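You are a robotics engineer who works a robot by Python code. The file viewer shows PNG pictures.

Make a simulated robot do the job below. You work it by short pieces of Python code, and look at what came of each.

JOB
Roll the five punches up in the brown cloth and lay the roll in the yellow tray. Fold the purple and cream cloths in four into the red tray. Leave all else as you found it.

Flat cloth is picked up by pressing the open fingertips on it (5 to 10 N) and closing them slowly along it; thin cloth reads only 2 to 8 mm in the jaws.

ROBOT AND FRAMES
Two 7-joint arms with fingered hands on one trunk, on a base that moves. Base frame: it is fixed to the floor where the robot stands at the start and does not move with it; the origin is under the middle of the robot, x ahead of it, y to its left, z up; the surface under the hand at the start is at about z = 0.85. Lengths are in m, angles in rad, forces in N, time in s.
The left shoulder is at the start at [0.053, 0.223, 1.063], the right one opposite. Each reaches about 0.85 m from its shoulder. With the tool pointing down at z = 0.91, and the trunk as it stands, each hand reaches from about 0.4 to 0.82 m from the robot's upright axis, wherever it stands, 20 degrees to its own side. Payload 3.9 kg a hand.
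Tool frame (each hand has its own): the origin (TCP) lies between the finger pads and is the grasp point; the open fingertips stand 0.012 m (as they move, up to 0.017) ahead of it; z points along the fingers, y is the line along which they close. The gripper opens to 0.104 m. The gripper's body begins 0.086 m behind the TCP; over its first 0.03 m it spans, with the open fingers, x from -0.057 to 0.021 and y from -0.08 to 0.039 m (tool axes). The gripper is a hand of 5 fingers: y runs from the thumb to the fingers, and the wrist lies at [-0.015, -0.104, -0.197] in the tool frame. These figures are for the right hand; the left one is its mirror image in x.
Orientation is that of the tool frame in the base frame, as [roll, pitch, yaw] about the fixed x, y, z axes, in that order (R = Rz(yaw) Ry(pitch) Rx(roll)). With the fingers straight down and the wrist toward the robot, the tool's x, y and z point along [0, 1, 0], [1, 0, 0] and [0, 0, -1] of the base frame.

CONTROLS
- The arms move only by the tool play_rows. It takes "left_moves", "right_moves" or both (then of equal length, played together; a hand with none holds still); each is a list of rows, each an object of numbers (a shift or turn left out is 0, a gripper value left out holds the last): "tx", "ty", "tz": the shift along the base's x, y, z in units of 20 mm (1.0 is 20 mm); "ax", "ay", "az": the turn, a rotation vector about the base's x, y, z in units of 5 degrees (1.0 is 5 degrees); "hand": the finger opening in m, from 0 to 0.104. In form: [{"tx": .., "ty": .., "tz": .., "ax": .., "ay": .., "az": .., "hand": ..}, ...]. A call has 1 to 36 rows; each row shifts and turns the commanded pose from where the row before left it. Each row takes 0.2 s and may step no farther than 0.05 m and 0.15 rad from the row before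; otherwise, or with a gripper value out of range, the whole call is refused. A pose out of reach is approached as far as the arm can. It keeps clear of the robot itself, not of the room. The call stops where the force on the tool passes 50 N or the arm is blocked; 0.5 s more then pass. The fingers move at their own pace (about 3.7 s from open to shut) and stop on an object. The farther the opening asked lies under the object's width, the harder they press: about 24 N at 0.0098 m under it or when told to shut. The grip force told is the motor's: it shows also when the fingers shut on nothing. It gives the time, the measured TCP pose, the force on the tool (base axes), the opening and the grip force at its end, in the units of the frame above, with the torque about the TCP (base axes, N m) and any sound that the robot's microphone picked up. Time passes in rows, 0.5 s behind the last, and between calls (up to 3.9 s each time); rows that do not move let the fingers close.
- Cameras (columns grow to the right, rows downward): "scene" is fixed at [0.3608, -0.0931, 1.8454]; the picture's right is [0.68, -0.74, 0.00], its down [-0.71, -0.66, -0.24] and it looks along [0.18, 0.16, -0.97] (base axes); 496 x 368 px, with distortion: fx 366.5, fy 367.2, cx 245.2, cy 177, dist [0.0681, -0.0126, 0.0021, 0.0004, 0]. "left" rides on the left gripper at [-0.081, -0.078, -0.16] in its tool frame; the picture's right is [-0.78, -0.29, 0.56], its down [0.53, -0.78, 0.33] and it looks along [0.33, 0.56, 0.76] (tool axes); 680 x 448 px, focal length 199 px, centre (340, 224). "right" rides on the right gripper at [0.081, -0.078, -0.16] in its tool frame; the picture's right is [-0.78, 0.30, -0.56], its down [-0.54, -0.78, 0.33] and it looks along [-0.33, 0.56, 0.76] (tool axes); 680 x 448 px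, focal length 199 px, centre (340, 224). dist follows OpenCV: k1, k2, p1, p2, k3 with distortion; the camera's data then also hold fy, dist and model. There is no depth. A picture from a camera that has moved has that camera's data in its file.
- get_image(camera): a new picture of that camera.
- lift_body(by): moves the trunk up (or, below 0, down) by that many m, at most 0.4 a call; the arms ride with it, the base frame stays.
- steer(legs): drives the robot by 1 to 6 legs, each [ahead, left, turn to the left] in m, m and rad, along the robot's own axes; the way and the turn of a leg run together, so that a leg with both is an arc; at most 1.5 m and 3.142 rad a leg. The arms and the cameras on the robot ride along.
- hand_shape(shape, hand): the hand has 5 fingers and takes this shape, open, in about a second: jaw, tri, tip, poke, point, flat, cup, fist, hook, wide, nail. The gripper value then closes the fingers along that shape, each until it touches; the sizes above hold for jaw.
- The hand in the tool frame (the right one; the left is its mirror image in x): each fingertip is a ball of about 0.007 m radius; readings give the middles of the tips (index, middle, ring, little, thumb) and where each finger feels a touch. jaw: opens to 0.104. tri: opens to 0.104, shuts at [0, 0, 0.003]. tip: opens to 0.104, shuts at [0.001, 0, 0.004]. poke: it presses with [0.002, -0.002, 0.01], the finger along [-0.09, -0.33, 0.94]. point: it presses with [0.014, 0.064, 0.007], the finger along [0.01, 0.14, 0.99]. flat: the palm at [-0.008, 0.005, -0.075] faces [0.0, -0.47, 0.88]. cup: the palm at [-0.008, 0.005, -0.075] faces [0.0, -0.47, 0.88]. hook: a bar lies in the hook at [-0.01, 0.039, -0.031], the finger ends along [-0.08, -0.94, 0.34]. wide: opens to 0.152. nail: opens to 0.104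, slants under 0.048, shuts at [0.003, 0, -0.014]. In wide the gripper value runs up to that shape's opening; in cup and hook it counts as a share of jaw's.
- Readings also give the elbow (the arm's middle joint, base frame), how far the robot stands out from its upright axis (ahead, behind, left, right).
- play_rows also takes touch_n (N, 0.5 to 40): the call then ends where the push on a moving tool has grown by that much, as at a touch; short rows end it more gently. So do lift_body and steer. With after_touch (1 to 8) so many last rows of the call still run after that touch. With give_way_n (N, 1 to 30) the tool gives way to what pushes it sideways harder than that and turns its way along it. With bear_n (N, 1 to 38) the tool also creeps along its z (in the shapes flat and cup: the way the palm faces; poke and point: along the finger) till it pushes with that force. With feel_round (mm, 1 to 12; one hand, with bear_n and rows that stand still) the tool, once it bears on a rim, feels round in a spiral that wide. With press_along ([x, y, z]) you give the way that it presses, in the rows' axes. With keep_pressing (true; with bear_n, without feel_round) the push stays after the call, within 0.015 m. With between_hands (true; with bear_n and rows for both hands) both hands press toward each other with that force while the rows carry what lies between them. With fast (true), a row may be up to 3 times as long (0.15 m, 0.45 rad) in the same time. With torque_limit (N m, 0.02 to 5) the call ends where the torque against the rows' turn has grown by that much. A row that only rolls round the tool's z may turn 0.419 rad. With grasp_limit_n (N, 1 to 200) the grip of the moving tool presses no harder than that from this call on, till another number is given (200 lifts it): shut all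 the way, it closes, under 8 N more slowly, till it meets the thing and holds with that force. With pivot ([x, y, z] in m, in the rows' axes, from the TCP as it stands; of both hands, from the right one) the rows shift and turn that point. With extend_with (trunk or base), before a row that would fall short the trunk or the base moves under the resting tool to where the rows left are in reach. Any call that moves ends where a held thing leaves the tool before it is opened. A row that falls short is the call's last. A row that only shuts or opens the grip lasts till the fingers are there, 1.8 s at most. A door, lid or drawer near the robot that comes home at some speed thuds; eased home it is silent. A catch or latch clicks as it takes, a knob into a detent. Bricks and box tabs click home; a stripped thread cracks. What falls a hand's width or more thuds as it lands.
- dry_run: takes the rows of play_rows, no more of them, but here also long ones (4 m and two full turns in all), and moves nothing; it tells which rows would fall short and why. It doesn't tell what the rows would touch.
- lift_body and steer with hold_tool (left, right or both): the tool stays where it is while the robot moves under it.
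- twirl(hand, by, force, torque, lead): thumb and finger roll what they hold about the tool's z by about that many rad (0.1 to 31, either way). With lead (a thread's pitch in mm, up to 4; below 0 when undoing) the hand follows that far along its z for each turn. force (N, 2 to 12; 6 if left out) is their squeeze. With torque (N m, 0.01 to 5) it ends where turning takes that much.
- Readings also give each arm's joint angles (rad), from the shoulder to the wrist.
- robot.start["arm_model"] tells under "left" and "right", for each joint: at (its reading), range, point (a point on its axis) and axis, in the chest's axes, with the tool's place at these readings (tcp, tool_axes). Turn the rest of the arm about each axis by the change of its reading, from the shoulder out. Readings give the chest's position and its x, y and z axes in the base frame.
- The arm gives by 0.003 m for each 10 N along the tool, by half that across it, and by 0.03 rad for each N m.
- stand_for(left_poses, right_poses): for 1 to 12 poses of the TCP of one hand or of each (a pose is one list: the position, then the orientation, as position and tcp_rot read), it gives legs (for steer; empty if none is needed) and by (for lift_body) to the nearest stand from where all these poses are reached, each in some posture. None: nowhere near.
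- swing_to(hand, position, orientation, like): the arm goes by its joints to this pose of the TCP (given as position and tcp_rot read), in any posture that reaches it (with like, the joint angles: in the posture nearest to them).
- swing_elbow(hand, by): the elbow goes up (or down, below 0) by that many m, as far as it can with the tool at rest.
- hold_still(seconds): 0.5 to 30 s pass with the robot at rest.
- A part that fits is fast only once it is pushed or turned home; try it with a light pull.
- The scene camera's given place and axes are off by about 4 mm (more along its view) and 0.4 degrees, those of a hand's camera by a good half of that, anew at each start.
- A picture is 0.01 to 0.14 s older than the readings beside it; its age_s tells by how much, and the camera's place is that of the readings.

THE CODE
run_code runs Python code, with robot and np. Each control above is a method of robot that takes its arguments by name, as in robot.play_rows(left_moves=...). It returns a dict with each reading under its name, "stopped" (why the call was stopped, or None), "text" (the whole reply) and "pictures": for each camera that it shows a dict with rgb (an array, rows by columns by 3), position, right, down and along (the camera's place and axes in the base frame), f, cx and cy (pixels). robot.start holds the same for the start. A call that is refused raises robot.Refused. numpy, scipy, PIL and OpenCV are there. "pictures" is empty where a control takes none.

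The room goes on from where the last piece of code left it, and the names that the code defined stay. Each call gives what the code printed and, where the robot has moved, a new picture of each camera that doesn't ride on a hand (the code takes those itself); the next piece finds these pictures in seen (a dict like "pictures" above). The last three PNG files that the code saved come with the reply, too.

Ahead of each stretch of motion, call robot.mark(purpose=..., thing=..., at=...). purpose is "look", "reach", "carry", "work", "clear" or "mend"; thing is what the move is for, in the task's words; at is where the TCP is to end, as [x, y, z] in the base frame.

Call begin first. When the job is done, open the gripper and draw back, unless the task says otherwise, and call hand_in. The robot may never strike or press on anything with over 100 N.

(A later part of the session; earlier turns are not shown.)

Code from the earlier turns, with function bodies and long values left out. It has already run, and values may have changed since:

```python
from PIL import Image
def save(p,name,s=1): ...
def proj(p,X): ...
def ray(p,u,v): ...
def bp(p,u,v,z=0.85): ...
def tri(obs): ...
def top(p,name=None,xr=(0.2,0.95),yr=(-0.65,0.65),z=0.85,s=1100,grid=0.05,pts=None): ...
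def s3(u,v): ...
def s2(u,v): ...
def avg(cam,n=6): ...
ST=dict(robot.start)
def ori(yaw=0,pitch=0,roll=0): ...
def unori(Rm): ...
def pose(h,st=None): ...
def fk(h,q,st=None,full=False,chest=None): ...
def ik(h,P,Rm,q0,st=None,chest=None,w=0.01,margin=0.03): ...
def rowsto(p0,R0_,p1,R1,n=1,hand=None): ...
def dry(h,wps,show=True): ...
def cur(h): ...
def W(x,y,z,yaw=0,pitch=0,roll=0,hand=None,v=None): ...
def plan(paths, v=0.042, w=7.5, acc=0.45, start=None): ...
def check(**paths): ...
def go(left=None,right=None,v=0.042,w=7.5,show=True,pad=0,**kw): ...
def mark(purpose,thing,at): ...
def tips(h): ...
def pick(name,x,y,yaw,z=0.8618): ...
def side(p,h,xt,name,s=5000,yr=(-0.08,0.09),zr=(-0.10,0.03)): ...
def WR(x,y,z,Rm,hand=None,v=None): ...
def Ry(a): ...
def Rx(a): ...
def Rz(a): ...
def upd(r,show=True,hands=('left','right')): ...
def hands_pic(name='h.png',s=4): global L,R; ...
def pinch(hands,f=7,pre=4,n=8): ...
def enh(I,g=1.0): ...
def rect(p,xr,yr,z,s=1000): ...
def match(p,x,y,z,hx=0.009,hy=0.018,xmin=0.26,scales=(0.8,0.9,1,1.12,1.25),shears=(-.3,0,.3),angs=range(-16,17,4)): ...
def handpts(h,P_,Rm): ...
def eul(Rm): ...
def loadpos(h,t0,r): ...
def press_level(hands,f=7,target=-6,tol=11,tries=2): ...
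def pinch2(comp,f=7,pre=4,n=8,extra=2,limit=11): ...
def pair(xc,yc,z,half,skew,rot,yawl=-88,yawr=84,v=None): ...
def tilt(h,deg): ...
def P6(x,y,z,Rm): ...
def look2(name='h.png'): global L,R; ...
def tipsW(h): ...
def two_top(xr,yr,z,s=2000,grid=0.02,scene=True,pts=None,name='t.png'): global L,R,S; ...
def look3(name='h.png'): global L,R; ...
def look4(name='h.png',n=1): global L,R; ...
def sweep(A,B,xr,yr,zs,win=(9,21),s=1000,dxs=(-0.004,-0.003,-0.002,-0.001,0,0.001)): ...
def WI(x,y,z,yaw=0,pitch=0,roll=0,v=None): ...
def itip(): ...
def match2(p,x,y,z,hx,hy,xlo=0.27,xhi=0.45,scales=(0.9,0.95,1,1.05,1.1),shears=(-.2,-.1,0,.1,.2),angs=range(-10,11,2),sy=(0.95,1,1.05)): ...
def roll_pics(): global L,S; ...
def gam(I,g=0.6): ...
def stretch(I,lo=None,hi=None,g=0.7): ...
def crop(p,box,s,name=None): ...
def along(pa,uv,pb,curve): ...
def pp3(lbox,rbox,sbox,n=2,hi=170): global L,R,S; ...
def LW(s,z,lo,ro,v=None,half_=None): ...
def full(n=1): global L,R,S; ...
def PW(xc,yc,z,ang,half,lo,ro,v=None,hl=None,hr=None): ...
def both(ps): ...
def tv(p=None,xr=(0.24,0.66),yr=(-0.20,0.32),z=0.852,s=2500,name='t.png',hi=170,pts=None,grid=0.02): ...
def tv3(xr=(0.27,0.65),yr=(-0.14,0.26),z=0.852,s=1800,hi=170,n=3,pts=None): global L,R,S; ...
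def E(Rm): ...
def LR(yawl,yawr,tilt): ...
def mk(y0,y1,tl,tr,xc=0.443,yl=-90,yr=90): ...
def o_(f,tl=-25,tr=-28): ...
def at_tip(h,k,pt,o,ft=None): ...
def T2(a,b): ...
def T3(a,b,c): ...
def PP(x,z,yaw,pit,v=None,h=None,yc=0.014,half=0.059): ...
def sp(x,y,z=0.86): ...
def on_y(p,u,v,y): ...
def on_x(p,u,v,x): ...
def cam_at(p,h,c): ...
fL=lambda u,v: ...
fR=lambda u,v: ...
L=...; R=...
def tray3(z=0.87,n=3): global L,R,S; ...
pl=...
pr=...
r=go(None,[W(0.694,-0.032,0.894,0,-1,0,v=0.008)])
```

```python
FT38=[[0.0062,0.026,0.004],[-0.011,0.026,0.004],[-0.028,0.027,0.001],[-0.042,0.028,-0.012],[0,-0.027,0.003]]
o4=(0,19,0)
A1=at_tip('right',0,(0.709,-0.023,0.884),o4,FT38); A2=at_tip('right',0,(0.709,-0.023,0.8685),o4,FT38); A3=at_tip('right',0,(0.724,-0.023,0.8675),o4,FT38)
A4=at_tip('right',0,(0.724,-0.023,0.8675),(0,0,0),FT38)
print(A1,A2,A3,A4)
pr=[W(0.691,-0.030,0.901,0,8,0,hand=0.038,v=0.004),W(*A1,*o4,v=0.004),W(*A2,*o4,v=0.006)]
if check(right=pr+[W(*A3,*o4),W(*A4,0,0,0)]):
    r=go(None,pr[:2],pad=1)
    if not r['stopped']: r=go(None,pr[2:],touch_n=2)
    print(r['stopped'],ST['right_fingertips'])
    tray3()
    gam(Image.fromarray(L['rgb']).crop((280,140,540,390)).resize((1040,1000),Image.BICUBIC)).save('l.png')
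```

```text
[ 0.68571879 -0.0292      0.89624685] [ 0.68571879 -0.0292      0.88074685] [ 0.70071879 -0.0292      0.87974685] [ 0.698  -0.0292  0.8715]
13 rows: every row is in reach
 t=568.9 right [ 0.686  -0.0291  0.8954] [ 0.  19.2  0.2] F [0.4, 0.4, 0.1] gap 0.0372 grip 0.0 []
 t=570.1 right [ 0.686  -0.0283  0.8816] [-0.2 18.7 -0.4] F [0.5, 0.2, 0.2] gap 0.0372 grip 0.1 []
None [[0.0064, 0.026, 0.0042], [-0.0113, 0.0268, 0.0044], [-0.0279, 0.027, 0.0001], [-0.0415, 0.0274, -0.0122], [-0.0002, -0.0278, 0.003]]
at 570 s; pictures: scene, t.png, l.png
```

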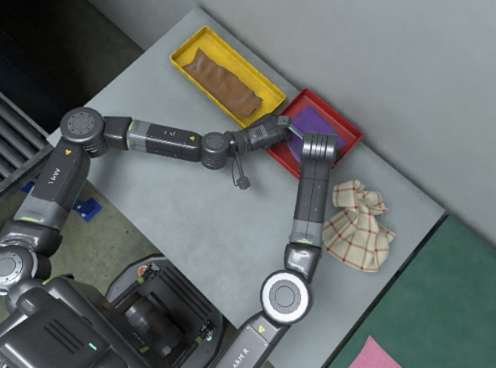

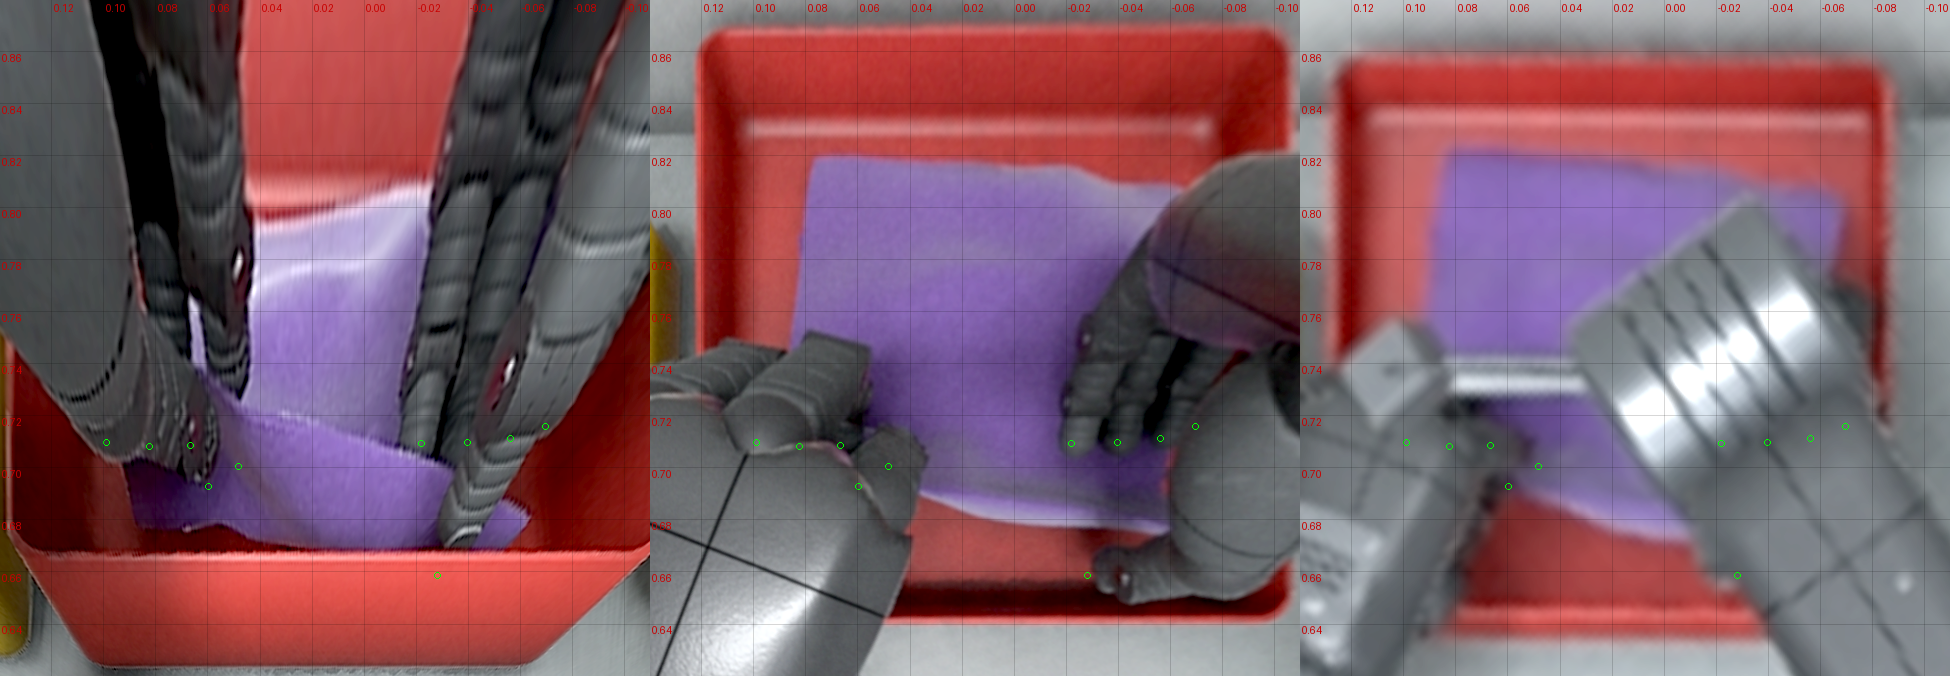

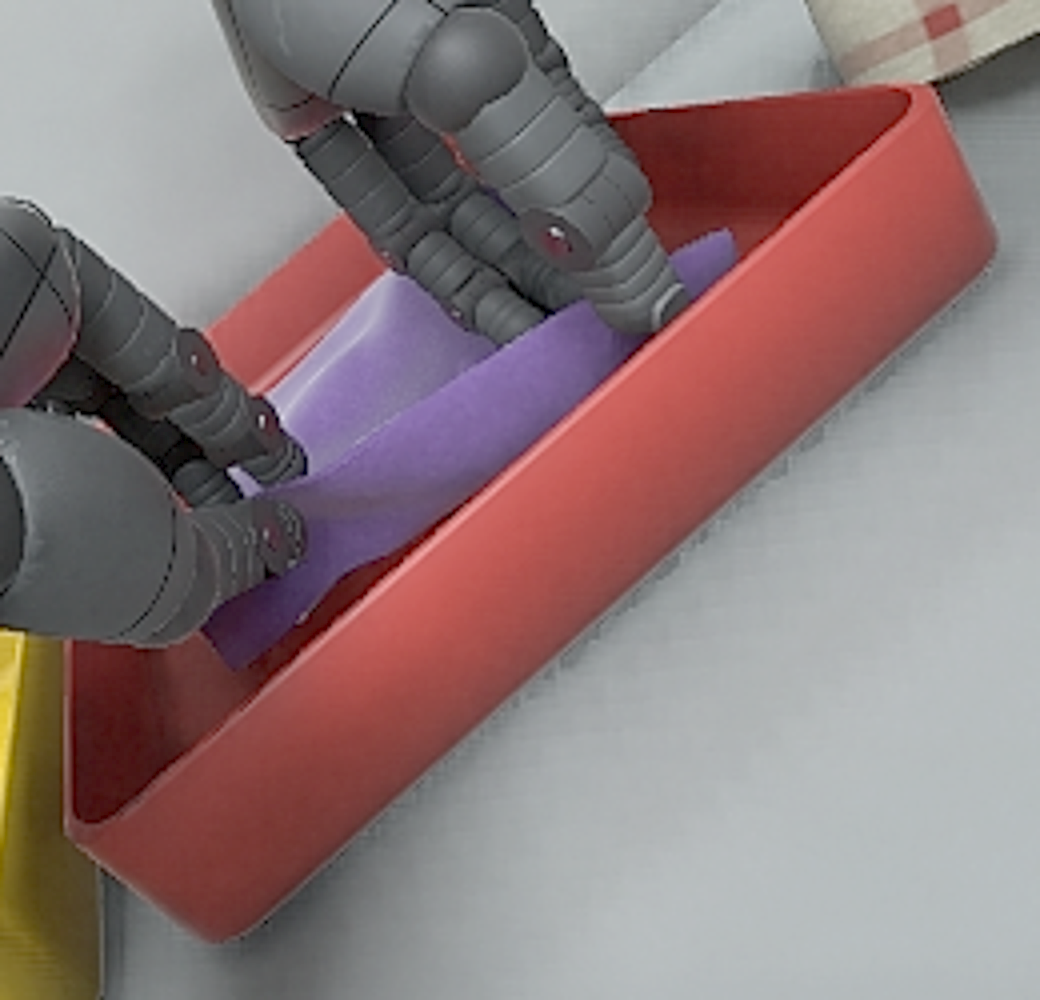

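```python
r=go(None,[W(0.6862,-0.029,0.8785,0,11,0,hand=0.028,v=0.004),W(0.6858,-0.029,0.873,0,4,0,v=0.004)],w=4,touch_n=2)
print(r['stopped'],ST['right_fingertips'])
tray3()
gam(Image.fromarray(L['rgb']).crop((280,140,540,390)).resize((1040,1000),Image.BICUBIC)).save('l.png')
```

```text
t=571.6 right [ 0.6849 -0.029   0.873 ] [0.3 4.1 0.3] F [0.7, 1.1, 1.3] gap 0.0286 grip 0.0 []
None [[0.0063, 0.0208, 0.0039], [-0.0114, 0.0213, 0.0037], [-0.028, 0.0213, 0.0001], [-0.0415, 0.0244, -0.0122], [-0.0003, -0.0219, 0.0028]]
at 572 s; pictures: scene, t.png, l.png
```

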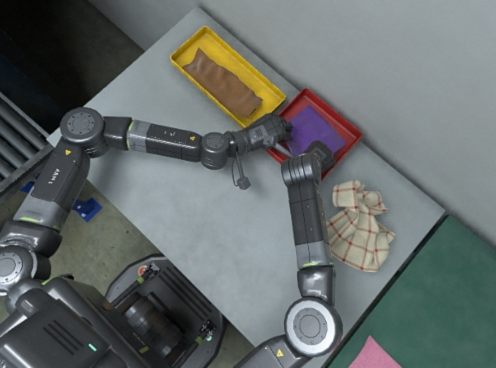

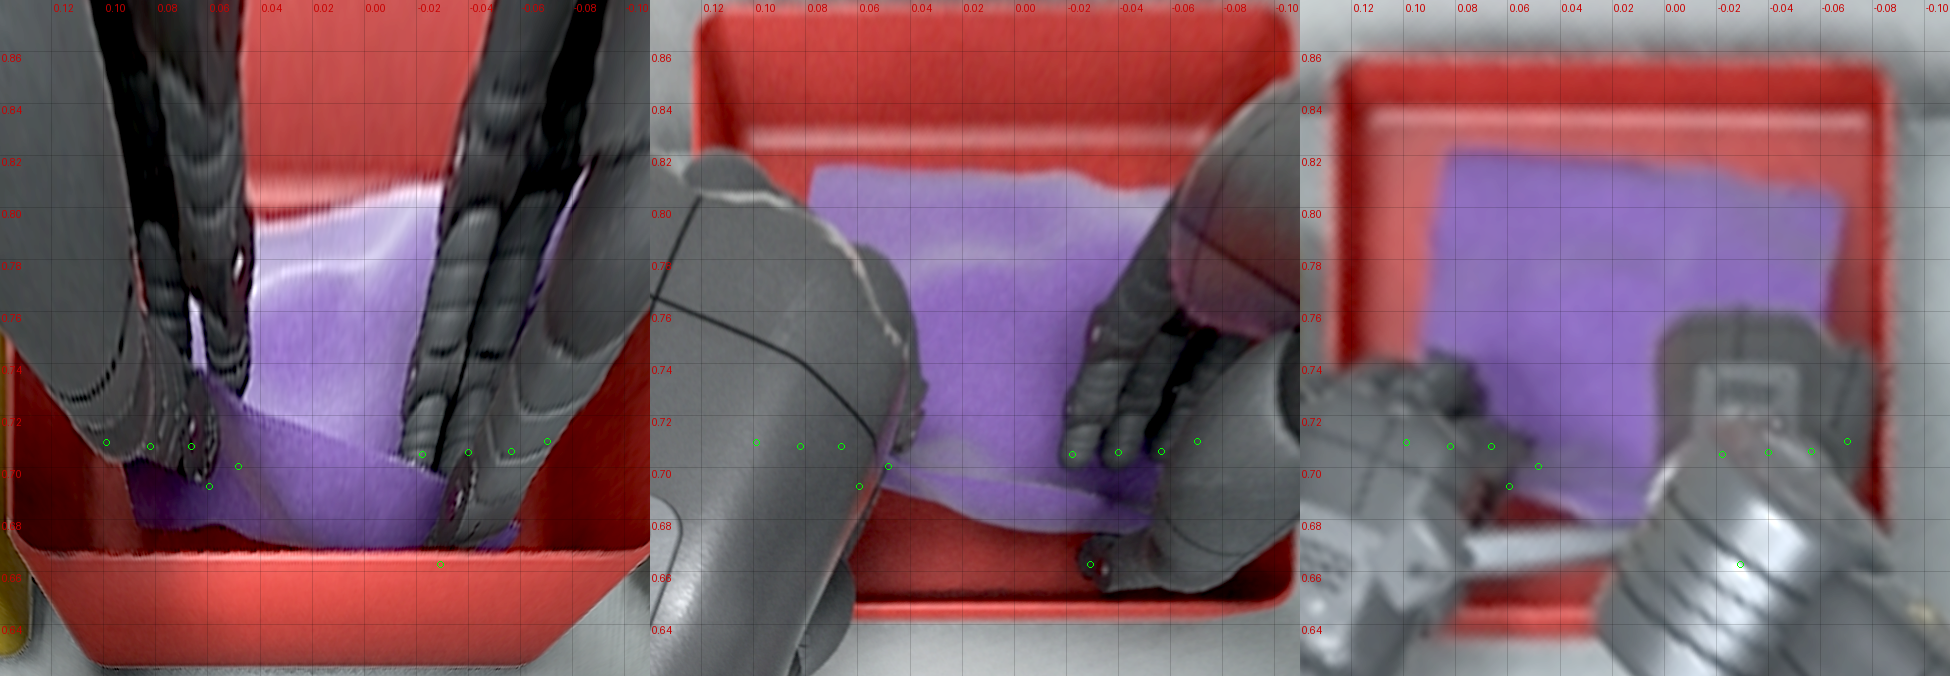

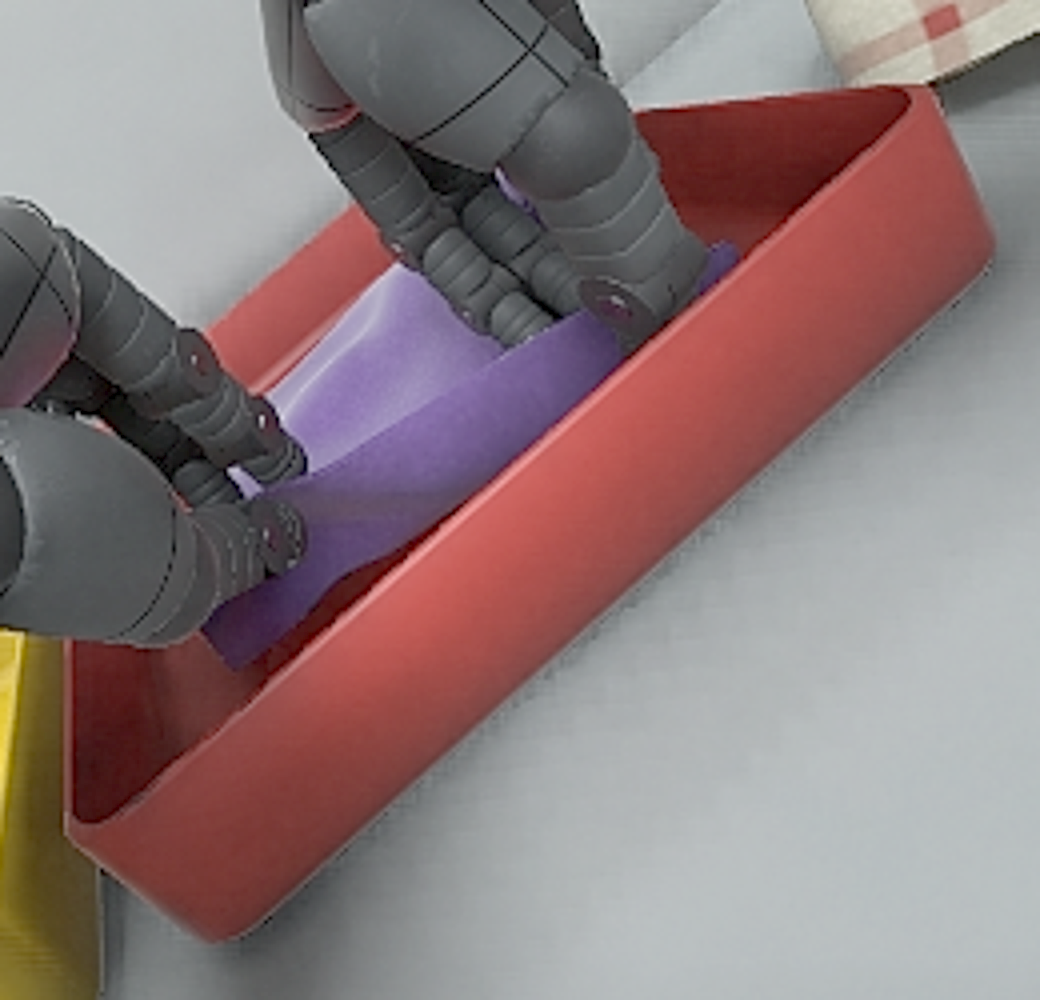

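```python
print([l for l in r['text'].split('\n') if 'touch' in l or 'torque' in l])
rows=[dict(tx=0.08,ty=0.12,hand=0.0)]+[dict(hand=0.0) for i in range(8)]
r=robot.play_rows(right_moves=rows,grasp_limit_n=11); upd(r); print(ST['right_fingertips'])
tray3()
gam(Image.fromarray(L['rgb']).crop((280,140,540,390)).resize((1040,1000),Image.BICUBIC)).save('l.png')
```

```text
['left_torque: [-0.02, 0.0, -0.02]', 'right_torque: [-0.06, 0.05, 0.02]']
 t=573.6 left [0.6983 0.0579 0.8913] [-21.8 -36.   -0.3] F [-0.7, 0.0, -0.1] gap 0.0 grip 11.1 []
 t=573.6 right [ 0.6867 -0.0273  0.8728] [0.2 4.2 0.4] F [0.2, 0.5, 1.4] gap 0.0 grip 11.1 []
[[0.0059, 0.0032, 0.0038], [-0.0108, 0.0038, 0.0049], [-0.0275, 0.0004, 0.0003], [-0.0435, 0.0018, -0.0122], [0.0003, -0.0125, 0.0042]]
at 574 s; pictures: scene, t.png, l.png
```

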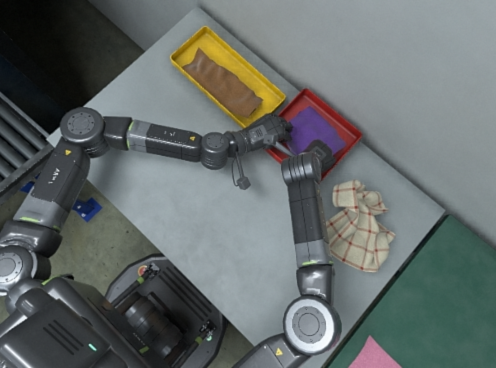

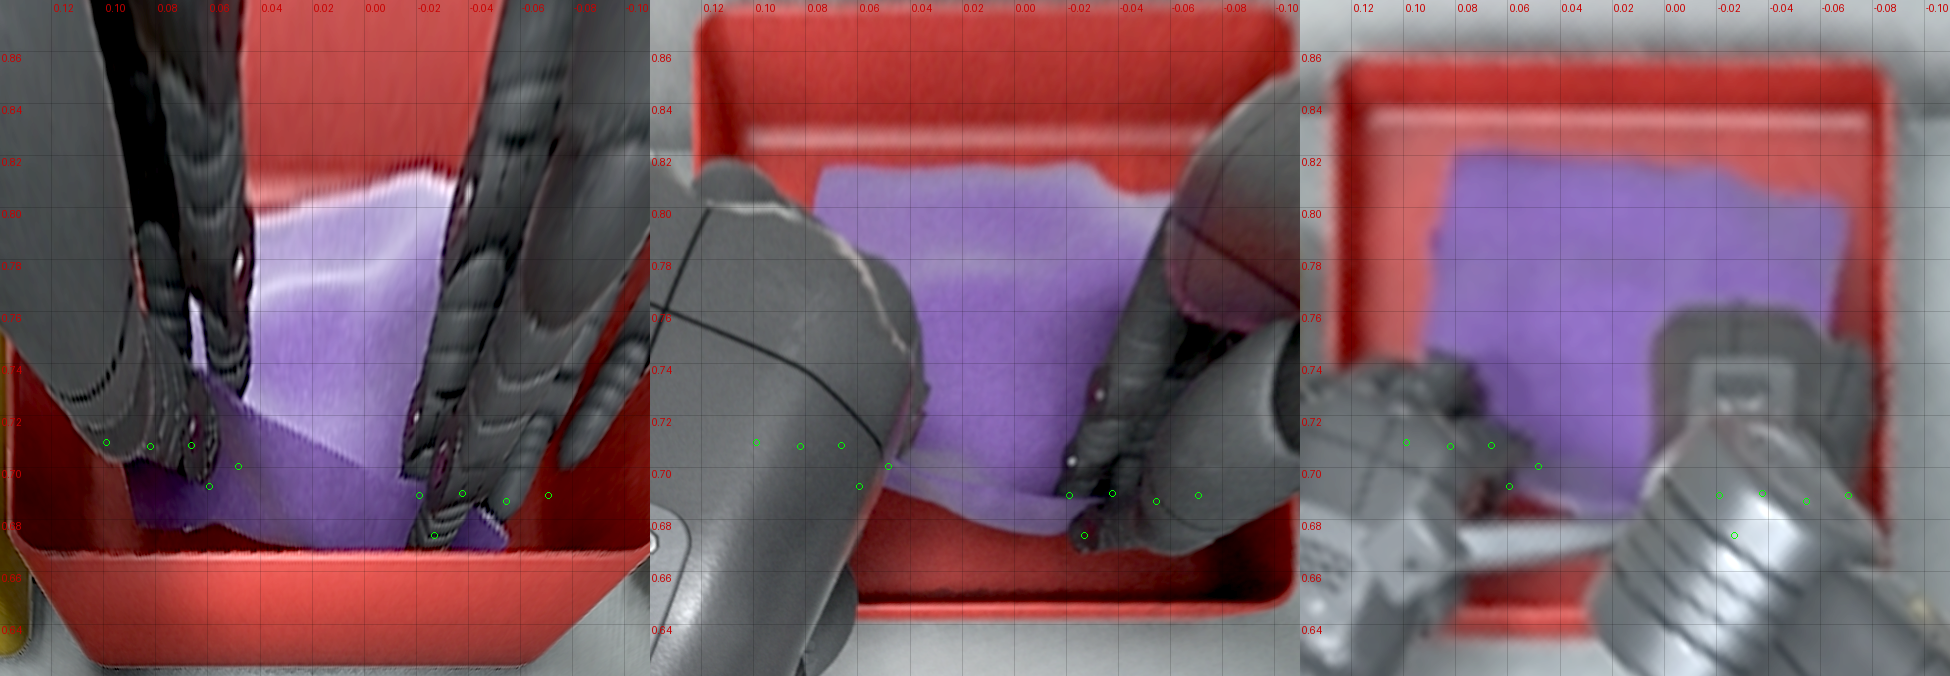

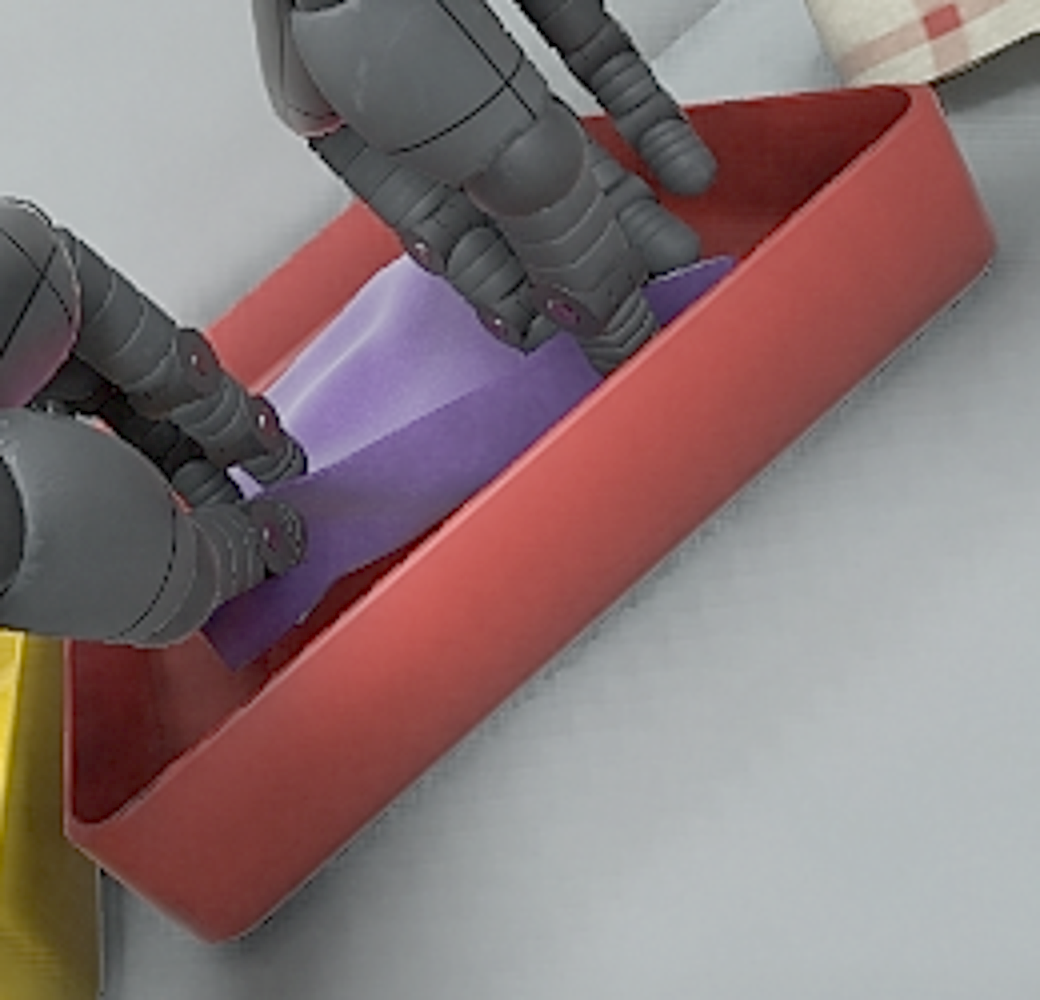

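```python
pl=[W(0.697,0.058,0.90,-23,-36,0,v=0.012),W(0.69,0.058,0.95,-24,-33,0,v=0.02),W(0.665,0.058,1.035,-24,-27,0,v=0.025),W(0.605,0.058,1.045,-24,-26,0,v=0.02)]
pr=[W(0.688,-0.0275,0.893,8,0,0),W(0.686,-0.028,0.95,22,-14,0),W(0.664,-0.029,1.035,24,-26,0),W(0.605,-0.029,1.045,24,-26,0)]
if check(left=pl,right=pr):
    mark('mend','purple cloth',[0.605,0.058,1.045])
    r=go(pl,pr)
    full(2)
```

```text
13 rows: every row is in reach
 t=576.6 left [0.6051 0.0581 1.0449] [-24.  -26.3   0.3] F [-0.1, -2.0, -0.3] gap 0.0 grip 11.1 []
 t=576.6 right [ 0.6041 -0.0292  1.0446] [ 23.8 -26.   -0.1] F [0.0, 2.3, -0.1] gap 0.0 grip 11.1 []
at 578 s; pictures: scene, r.png, l.png, s.png
```

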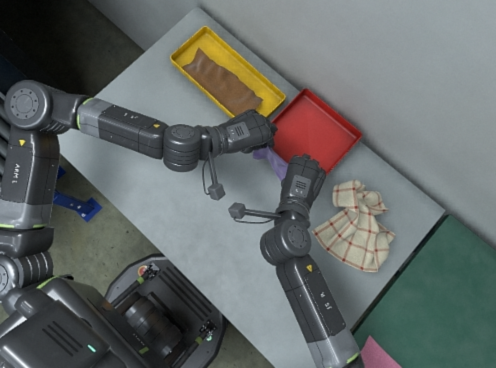

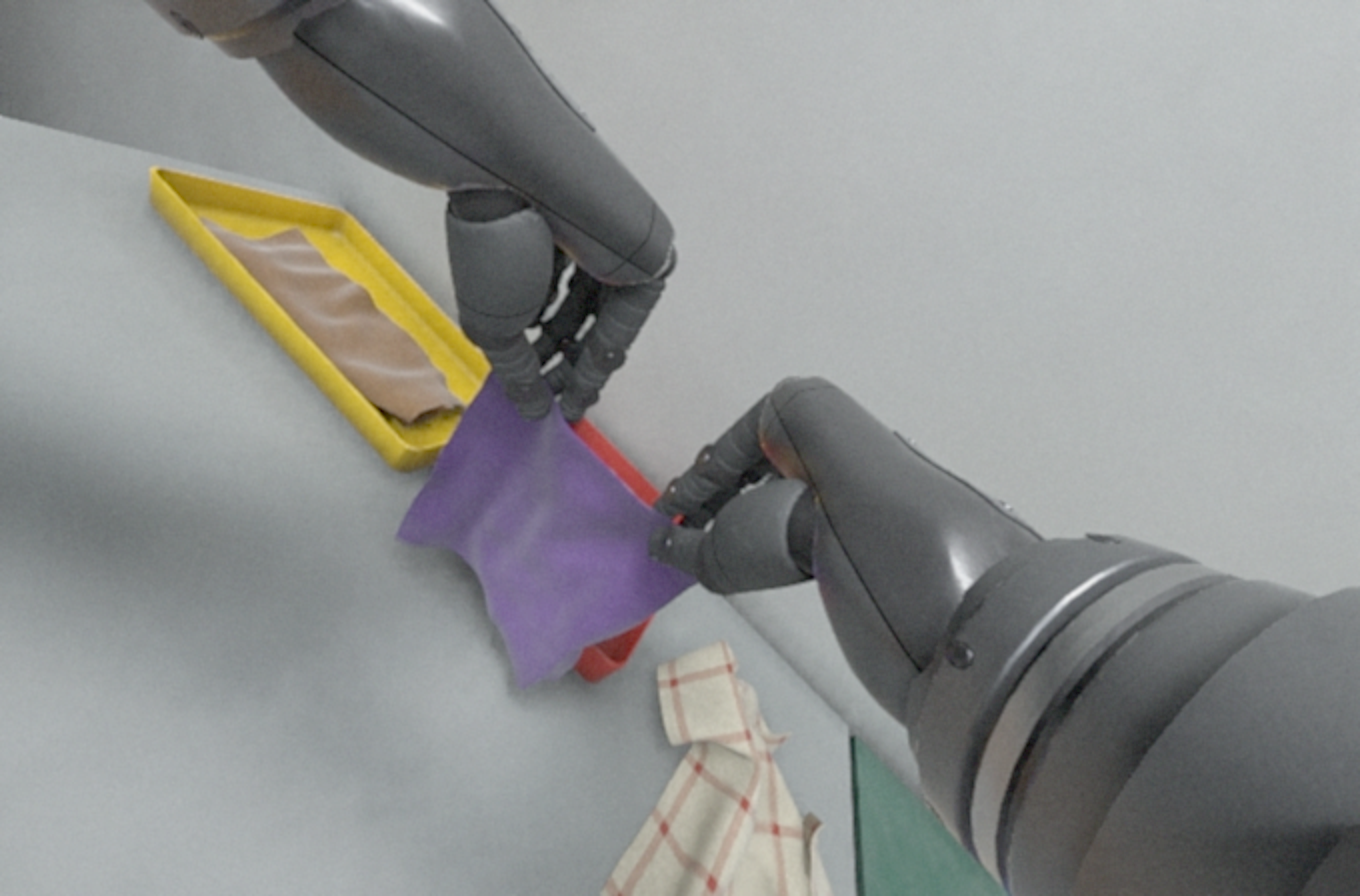

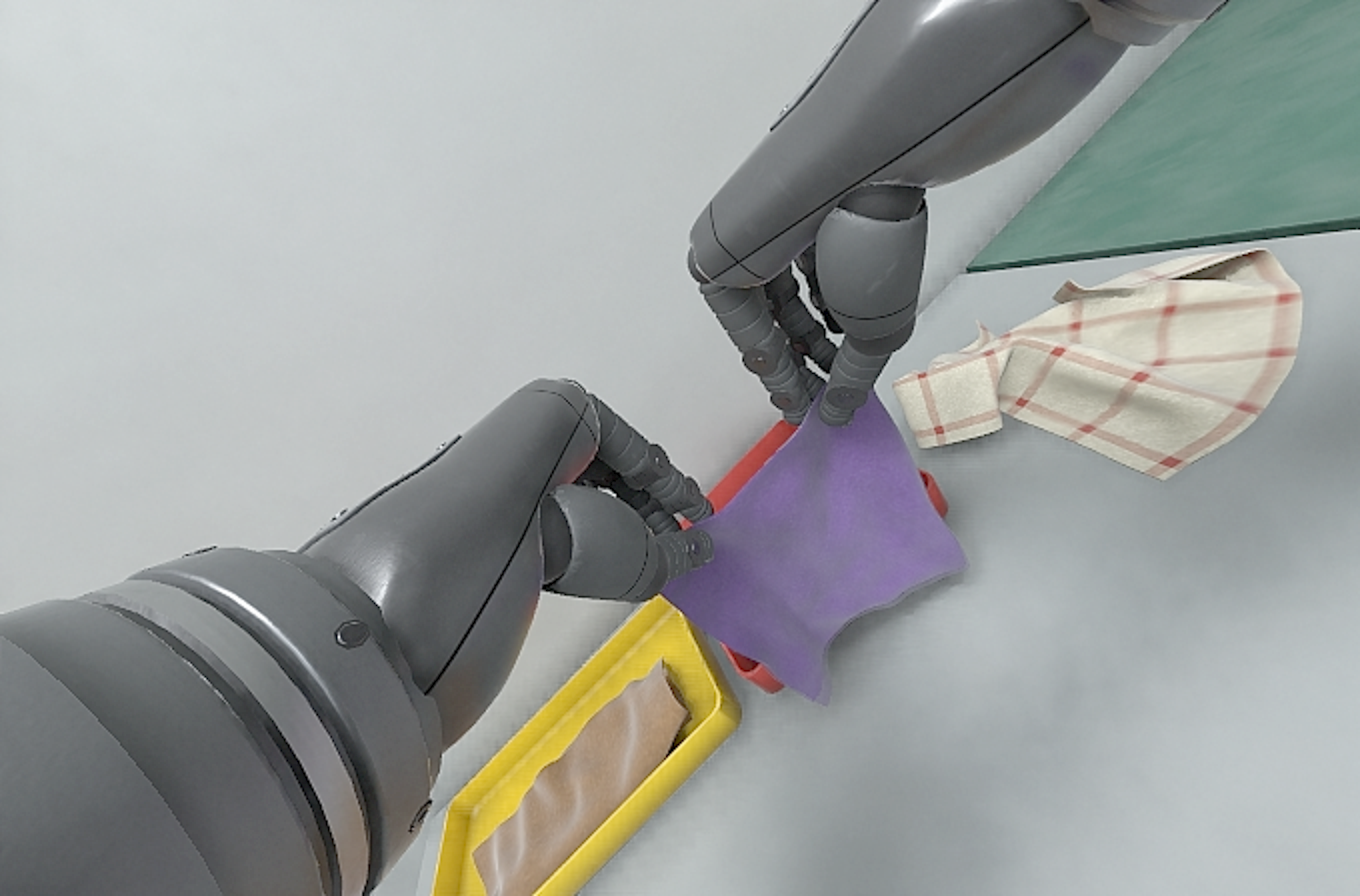

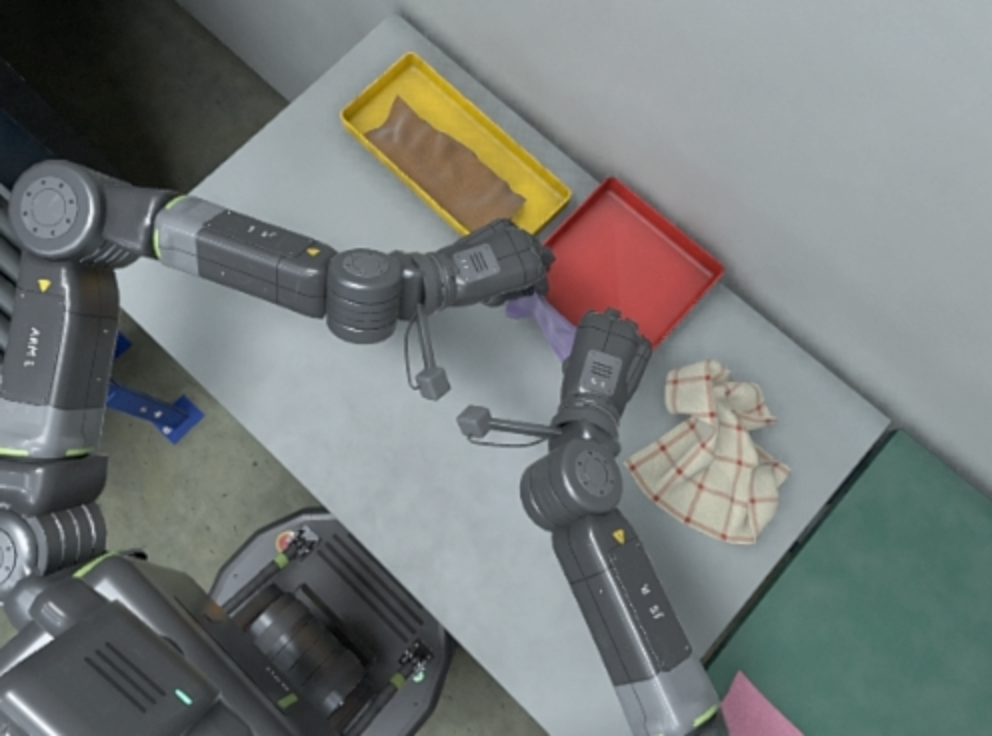

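```python
def PQ(x,z,yaw,pit,v=None,h=None): return PP(x,z,yaw,pit,v,h,yc=0.014,half=0.0428)
pl,pr=both([PQ(0.615,1.015,24,-26,0.014),PQ(0.665,0.998,24,-26,0.018),PQ(0.72,0.953,24,-26,0.018),PQ(0.765,0.922,25,-24,0.016)])
pl2,pr2=both([PQ(0.802,0.897,26,-20,0.01)])
if check(left=pl+pl2,right=pr+pr2):
    mark('carry','purple cloth',[0.802,0.057,0.89])
    r=go(pl,pr)
    full(2)
```

```text
18 rows: every row is in reach
 t=582.4 left [0.7654 0.0561 0.9228] [-25.  -23.8  -0.1] F [-0.3, -0.3, 0.0] gap 0.0 grip 11.4 []
 t=582.4 right [ 0.7655 -0.0285  0.922 ] [ 25.2 -24.1   0.1] F [0.1, 0.7, -0.2] gap 0.0 grip 11.1 []
at 583 s; pictures: scene, r.png, l.png, s.png
```

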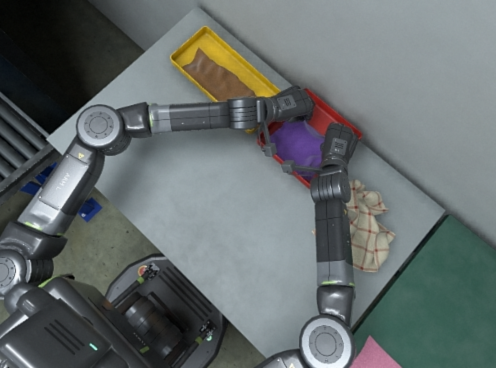

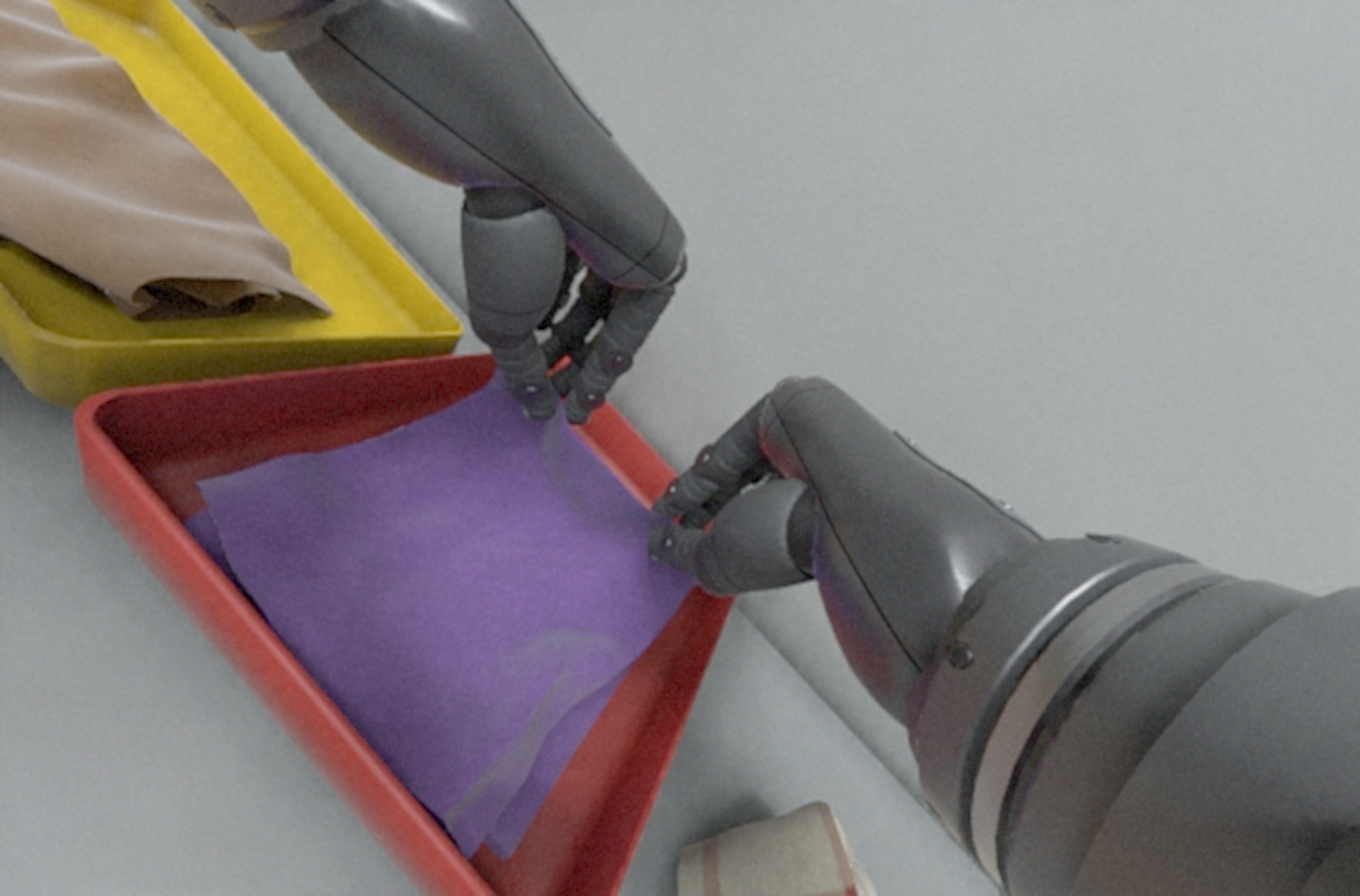

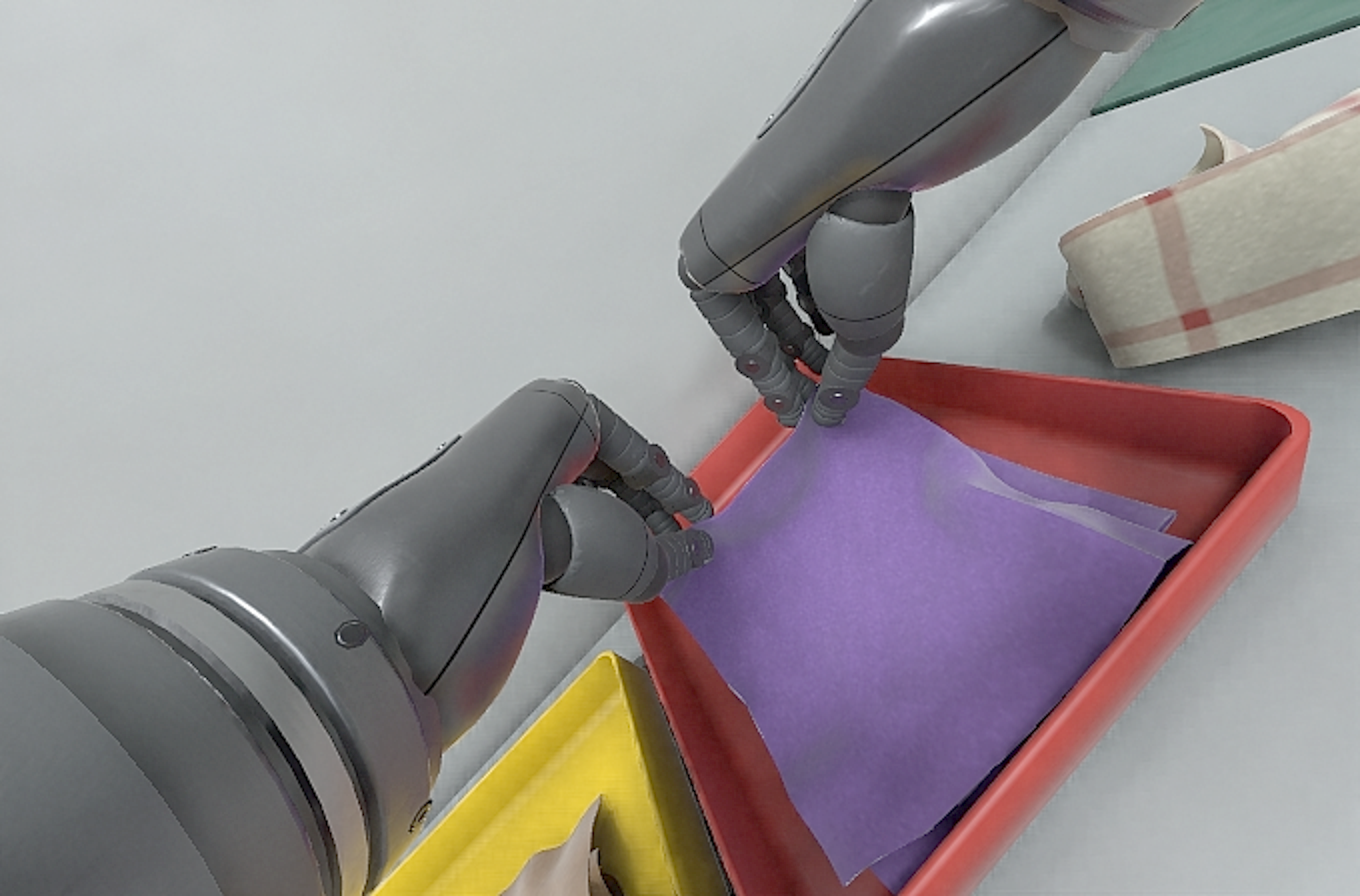

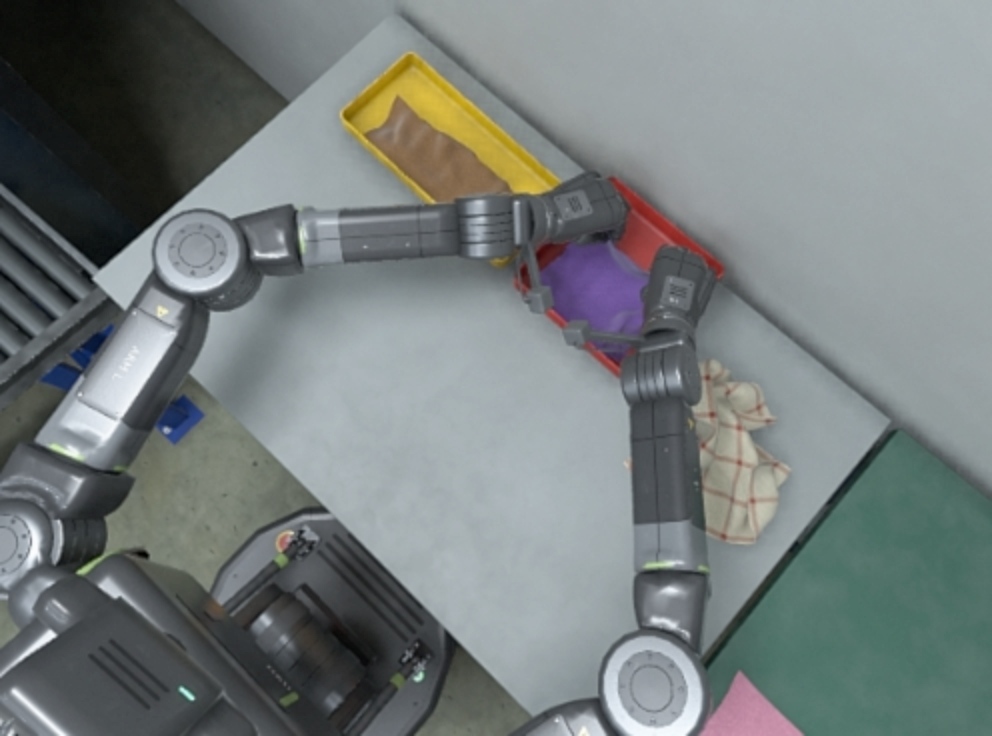

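```python
pl,pr=both([PQ(0.792,0.900,27,-18,0.008),PQ(0.799,0.884,29,-12,0.006)])
if check(left=pl,right=pr):
    r=go(pl,pr,touch_n=3); print(r['stopped'])
    tray3(z=0.86)
    gam(Image.fromarray(L['rgb']).resize((1360,896),Image.BICUBIC)).save('l.png')
```

```text
8 rows: every row is in reach
 t=585.6 left [0.8004 0.0563 0.8849] [-28.7 -12.8  -0.3] F [-0.3, -1.5, 0.3] gap 0.0 grip 11.1 []
 t=585.6 right [ 0.8001 -0.0279  0.8836] [ 29.2 -12.1   0. ] F [0.3, 1.6, 0.1] gap 0.0 grip 10.9 []
None
at 586 s; pictures: scene, t.png, l.png
```

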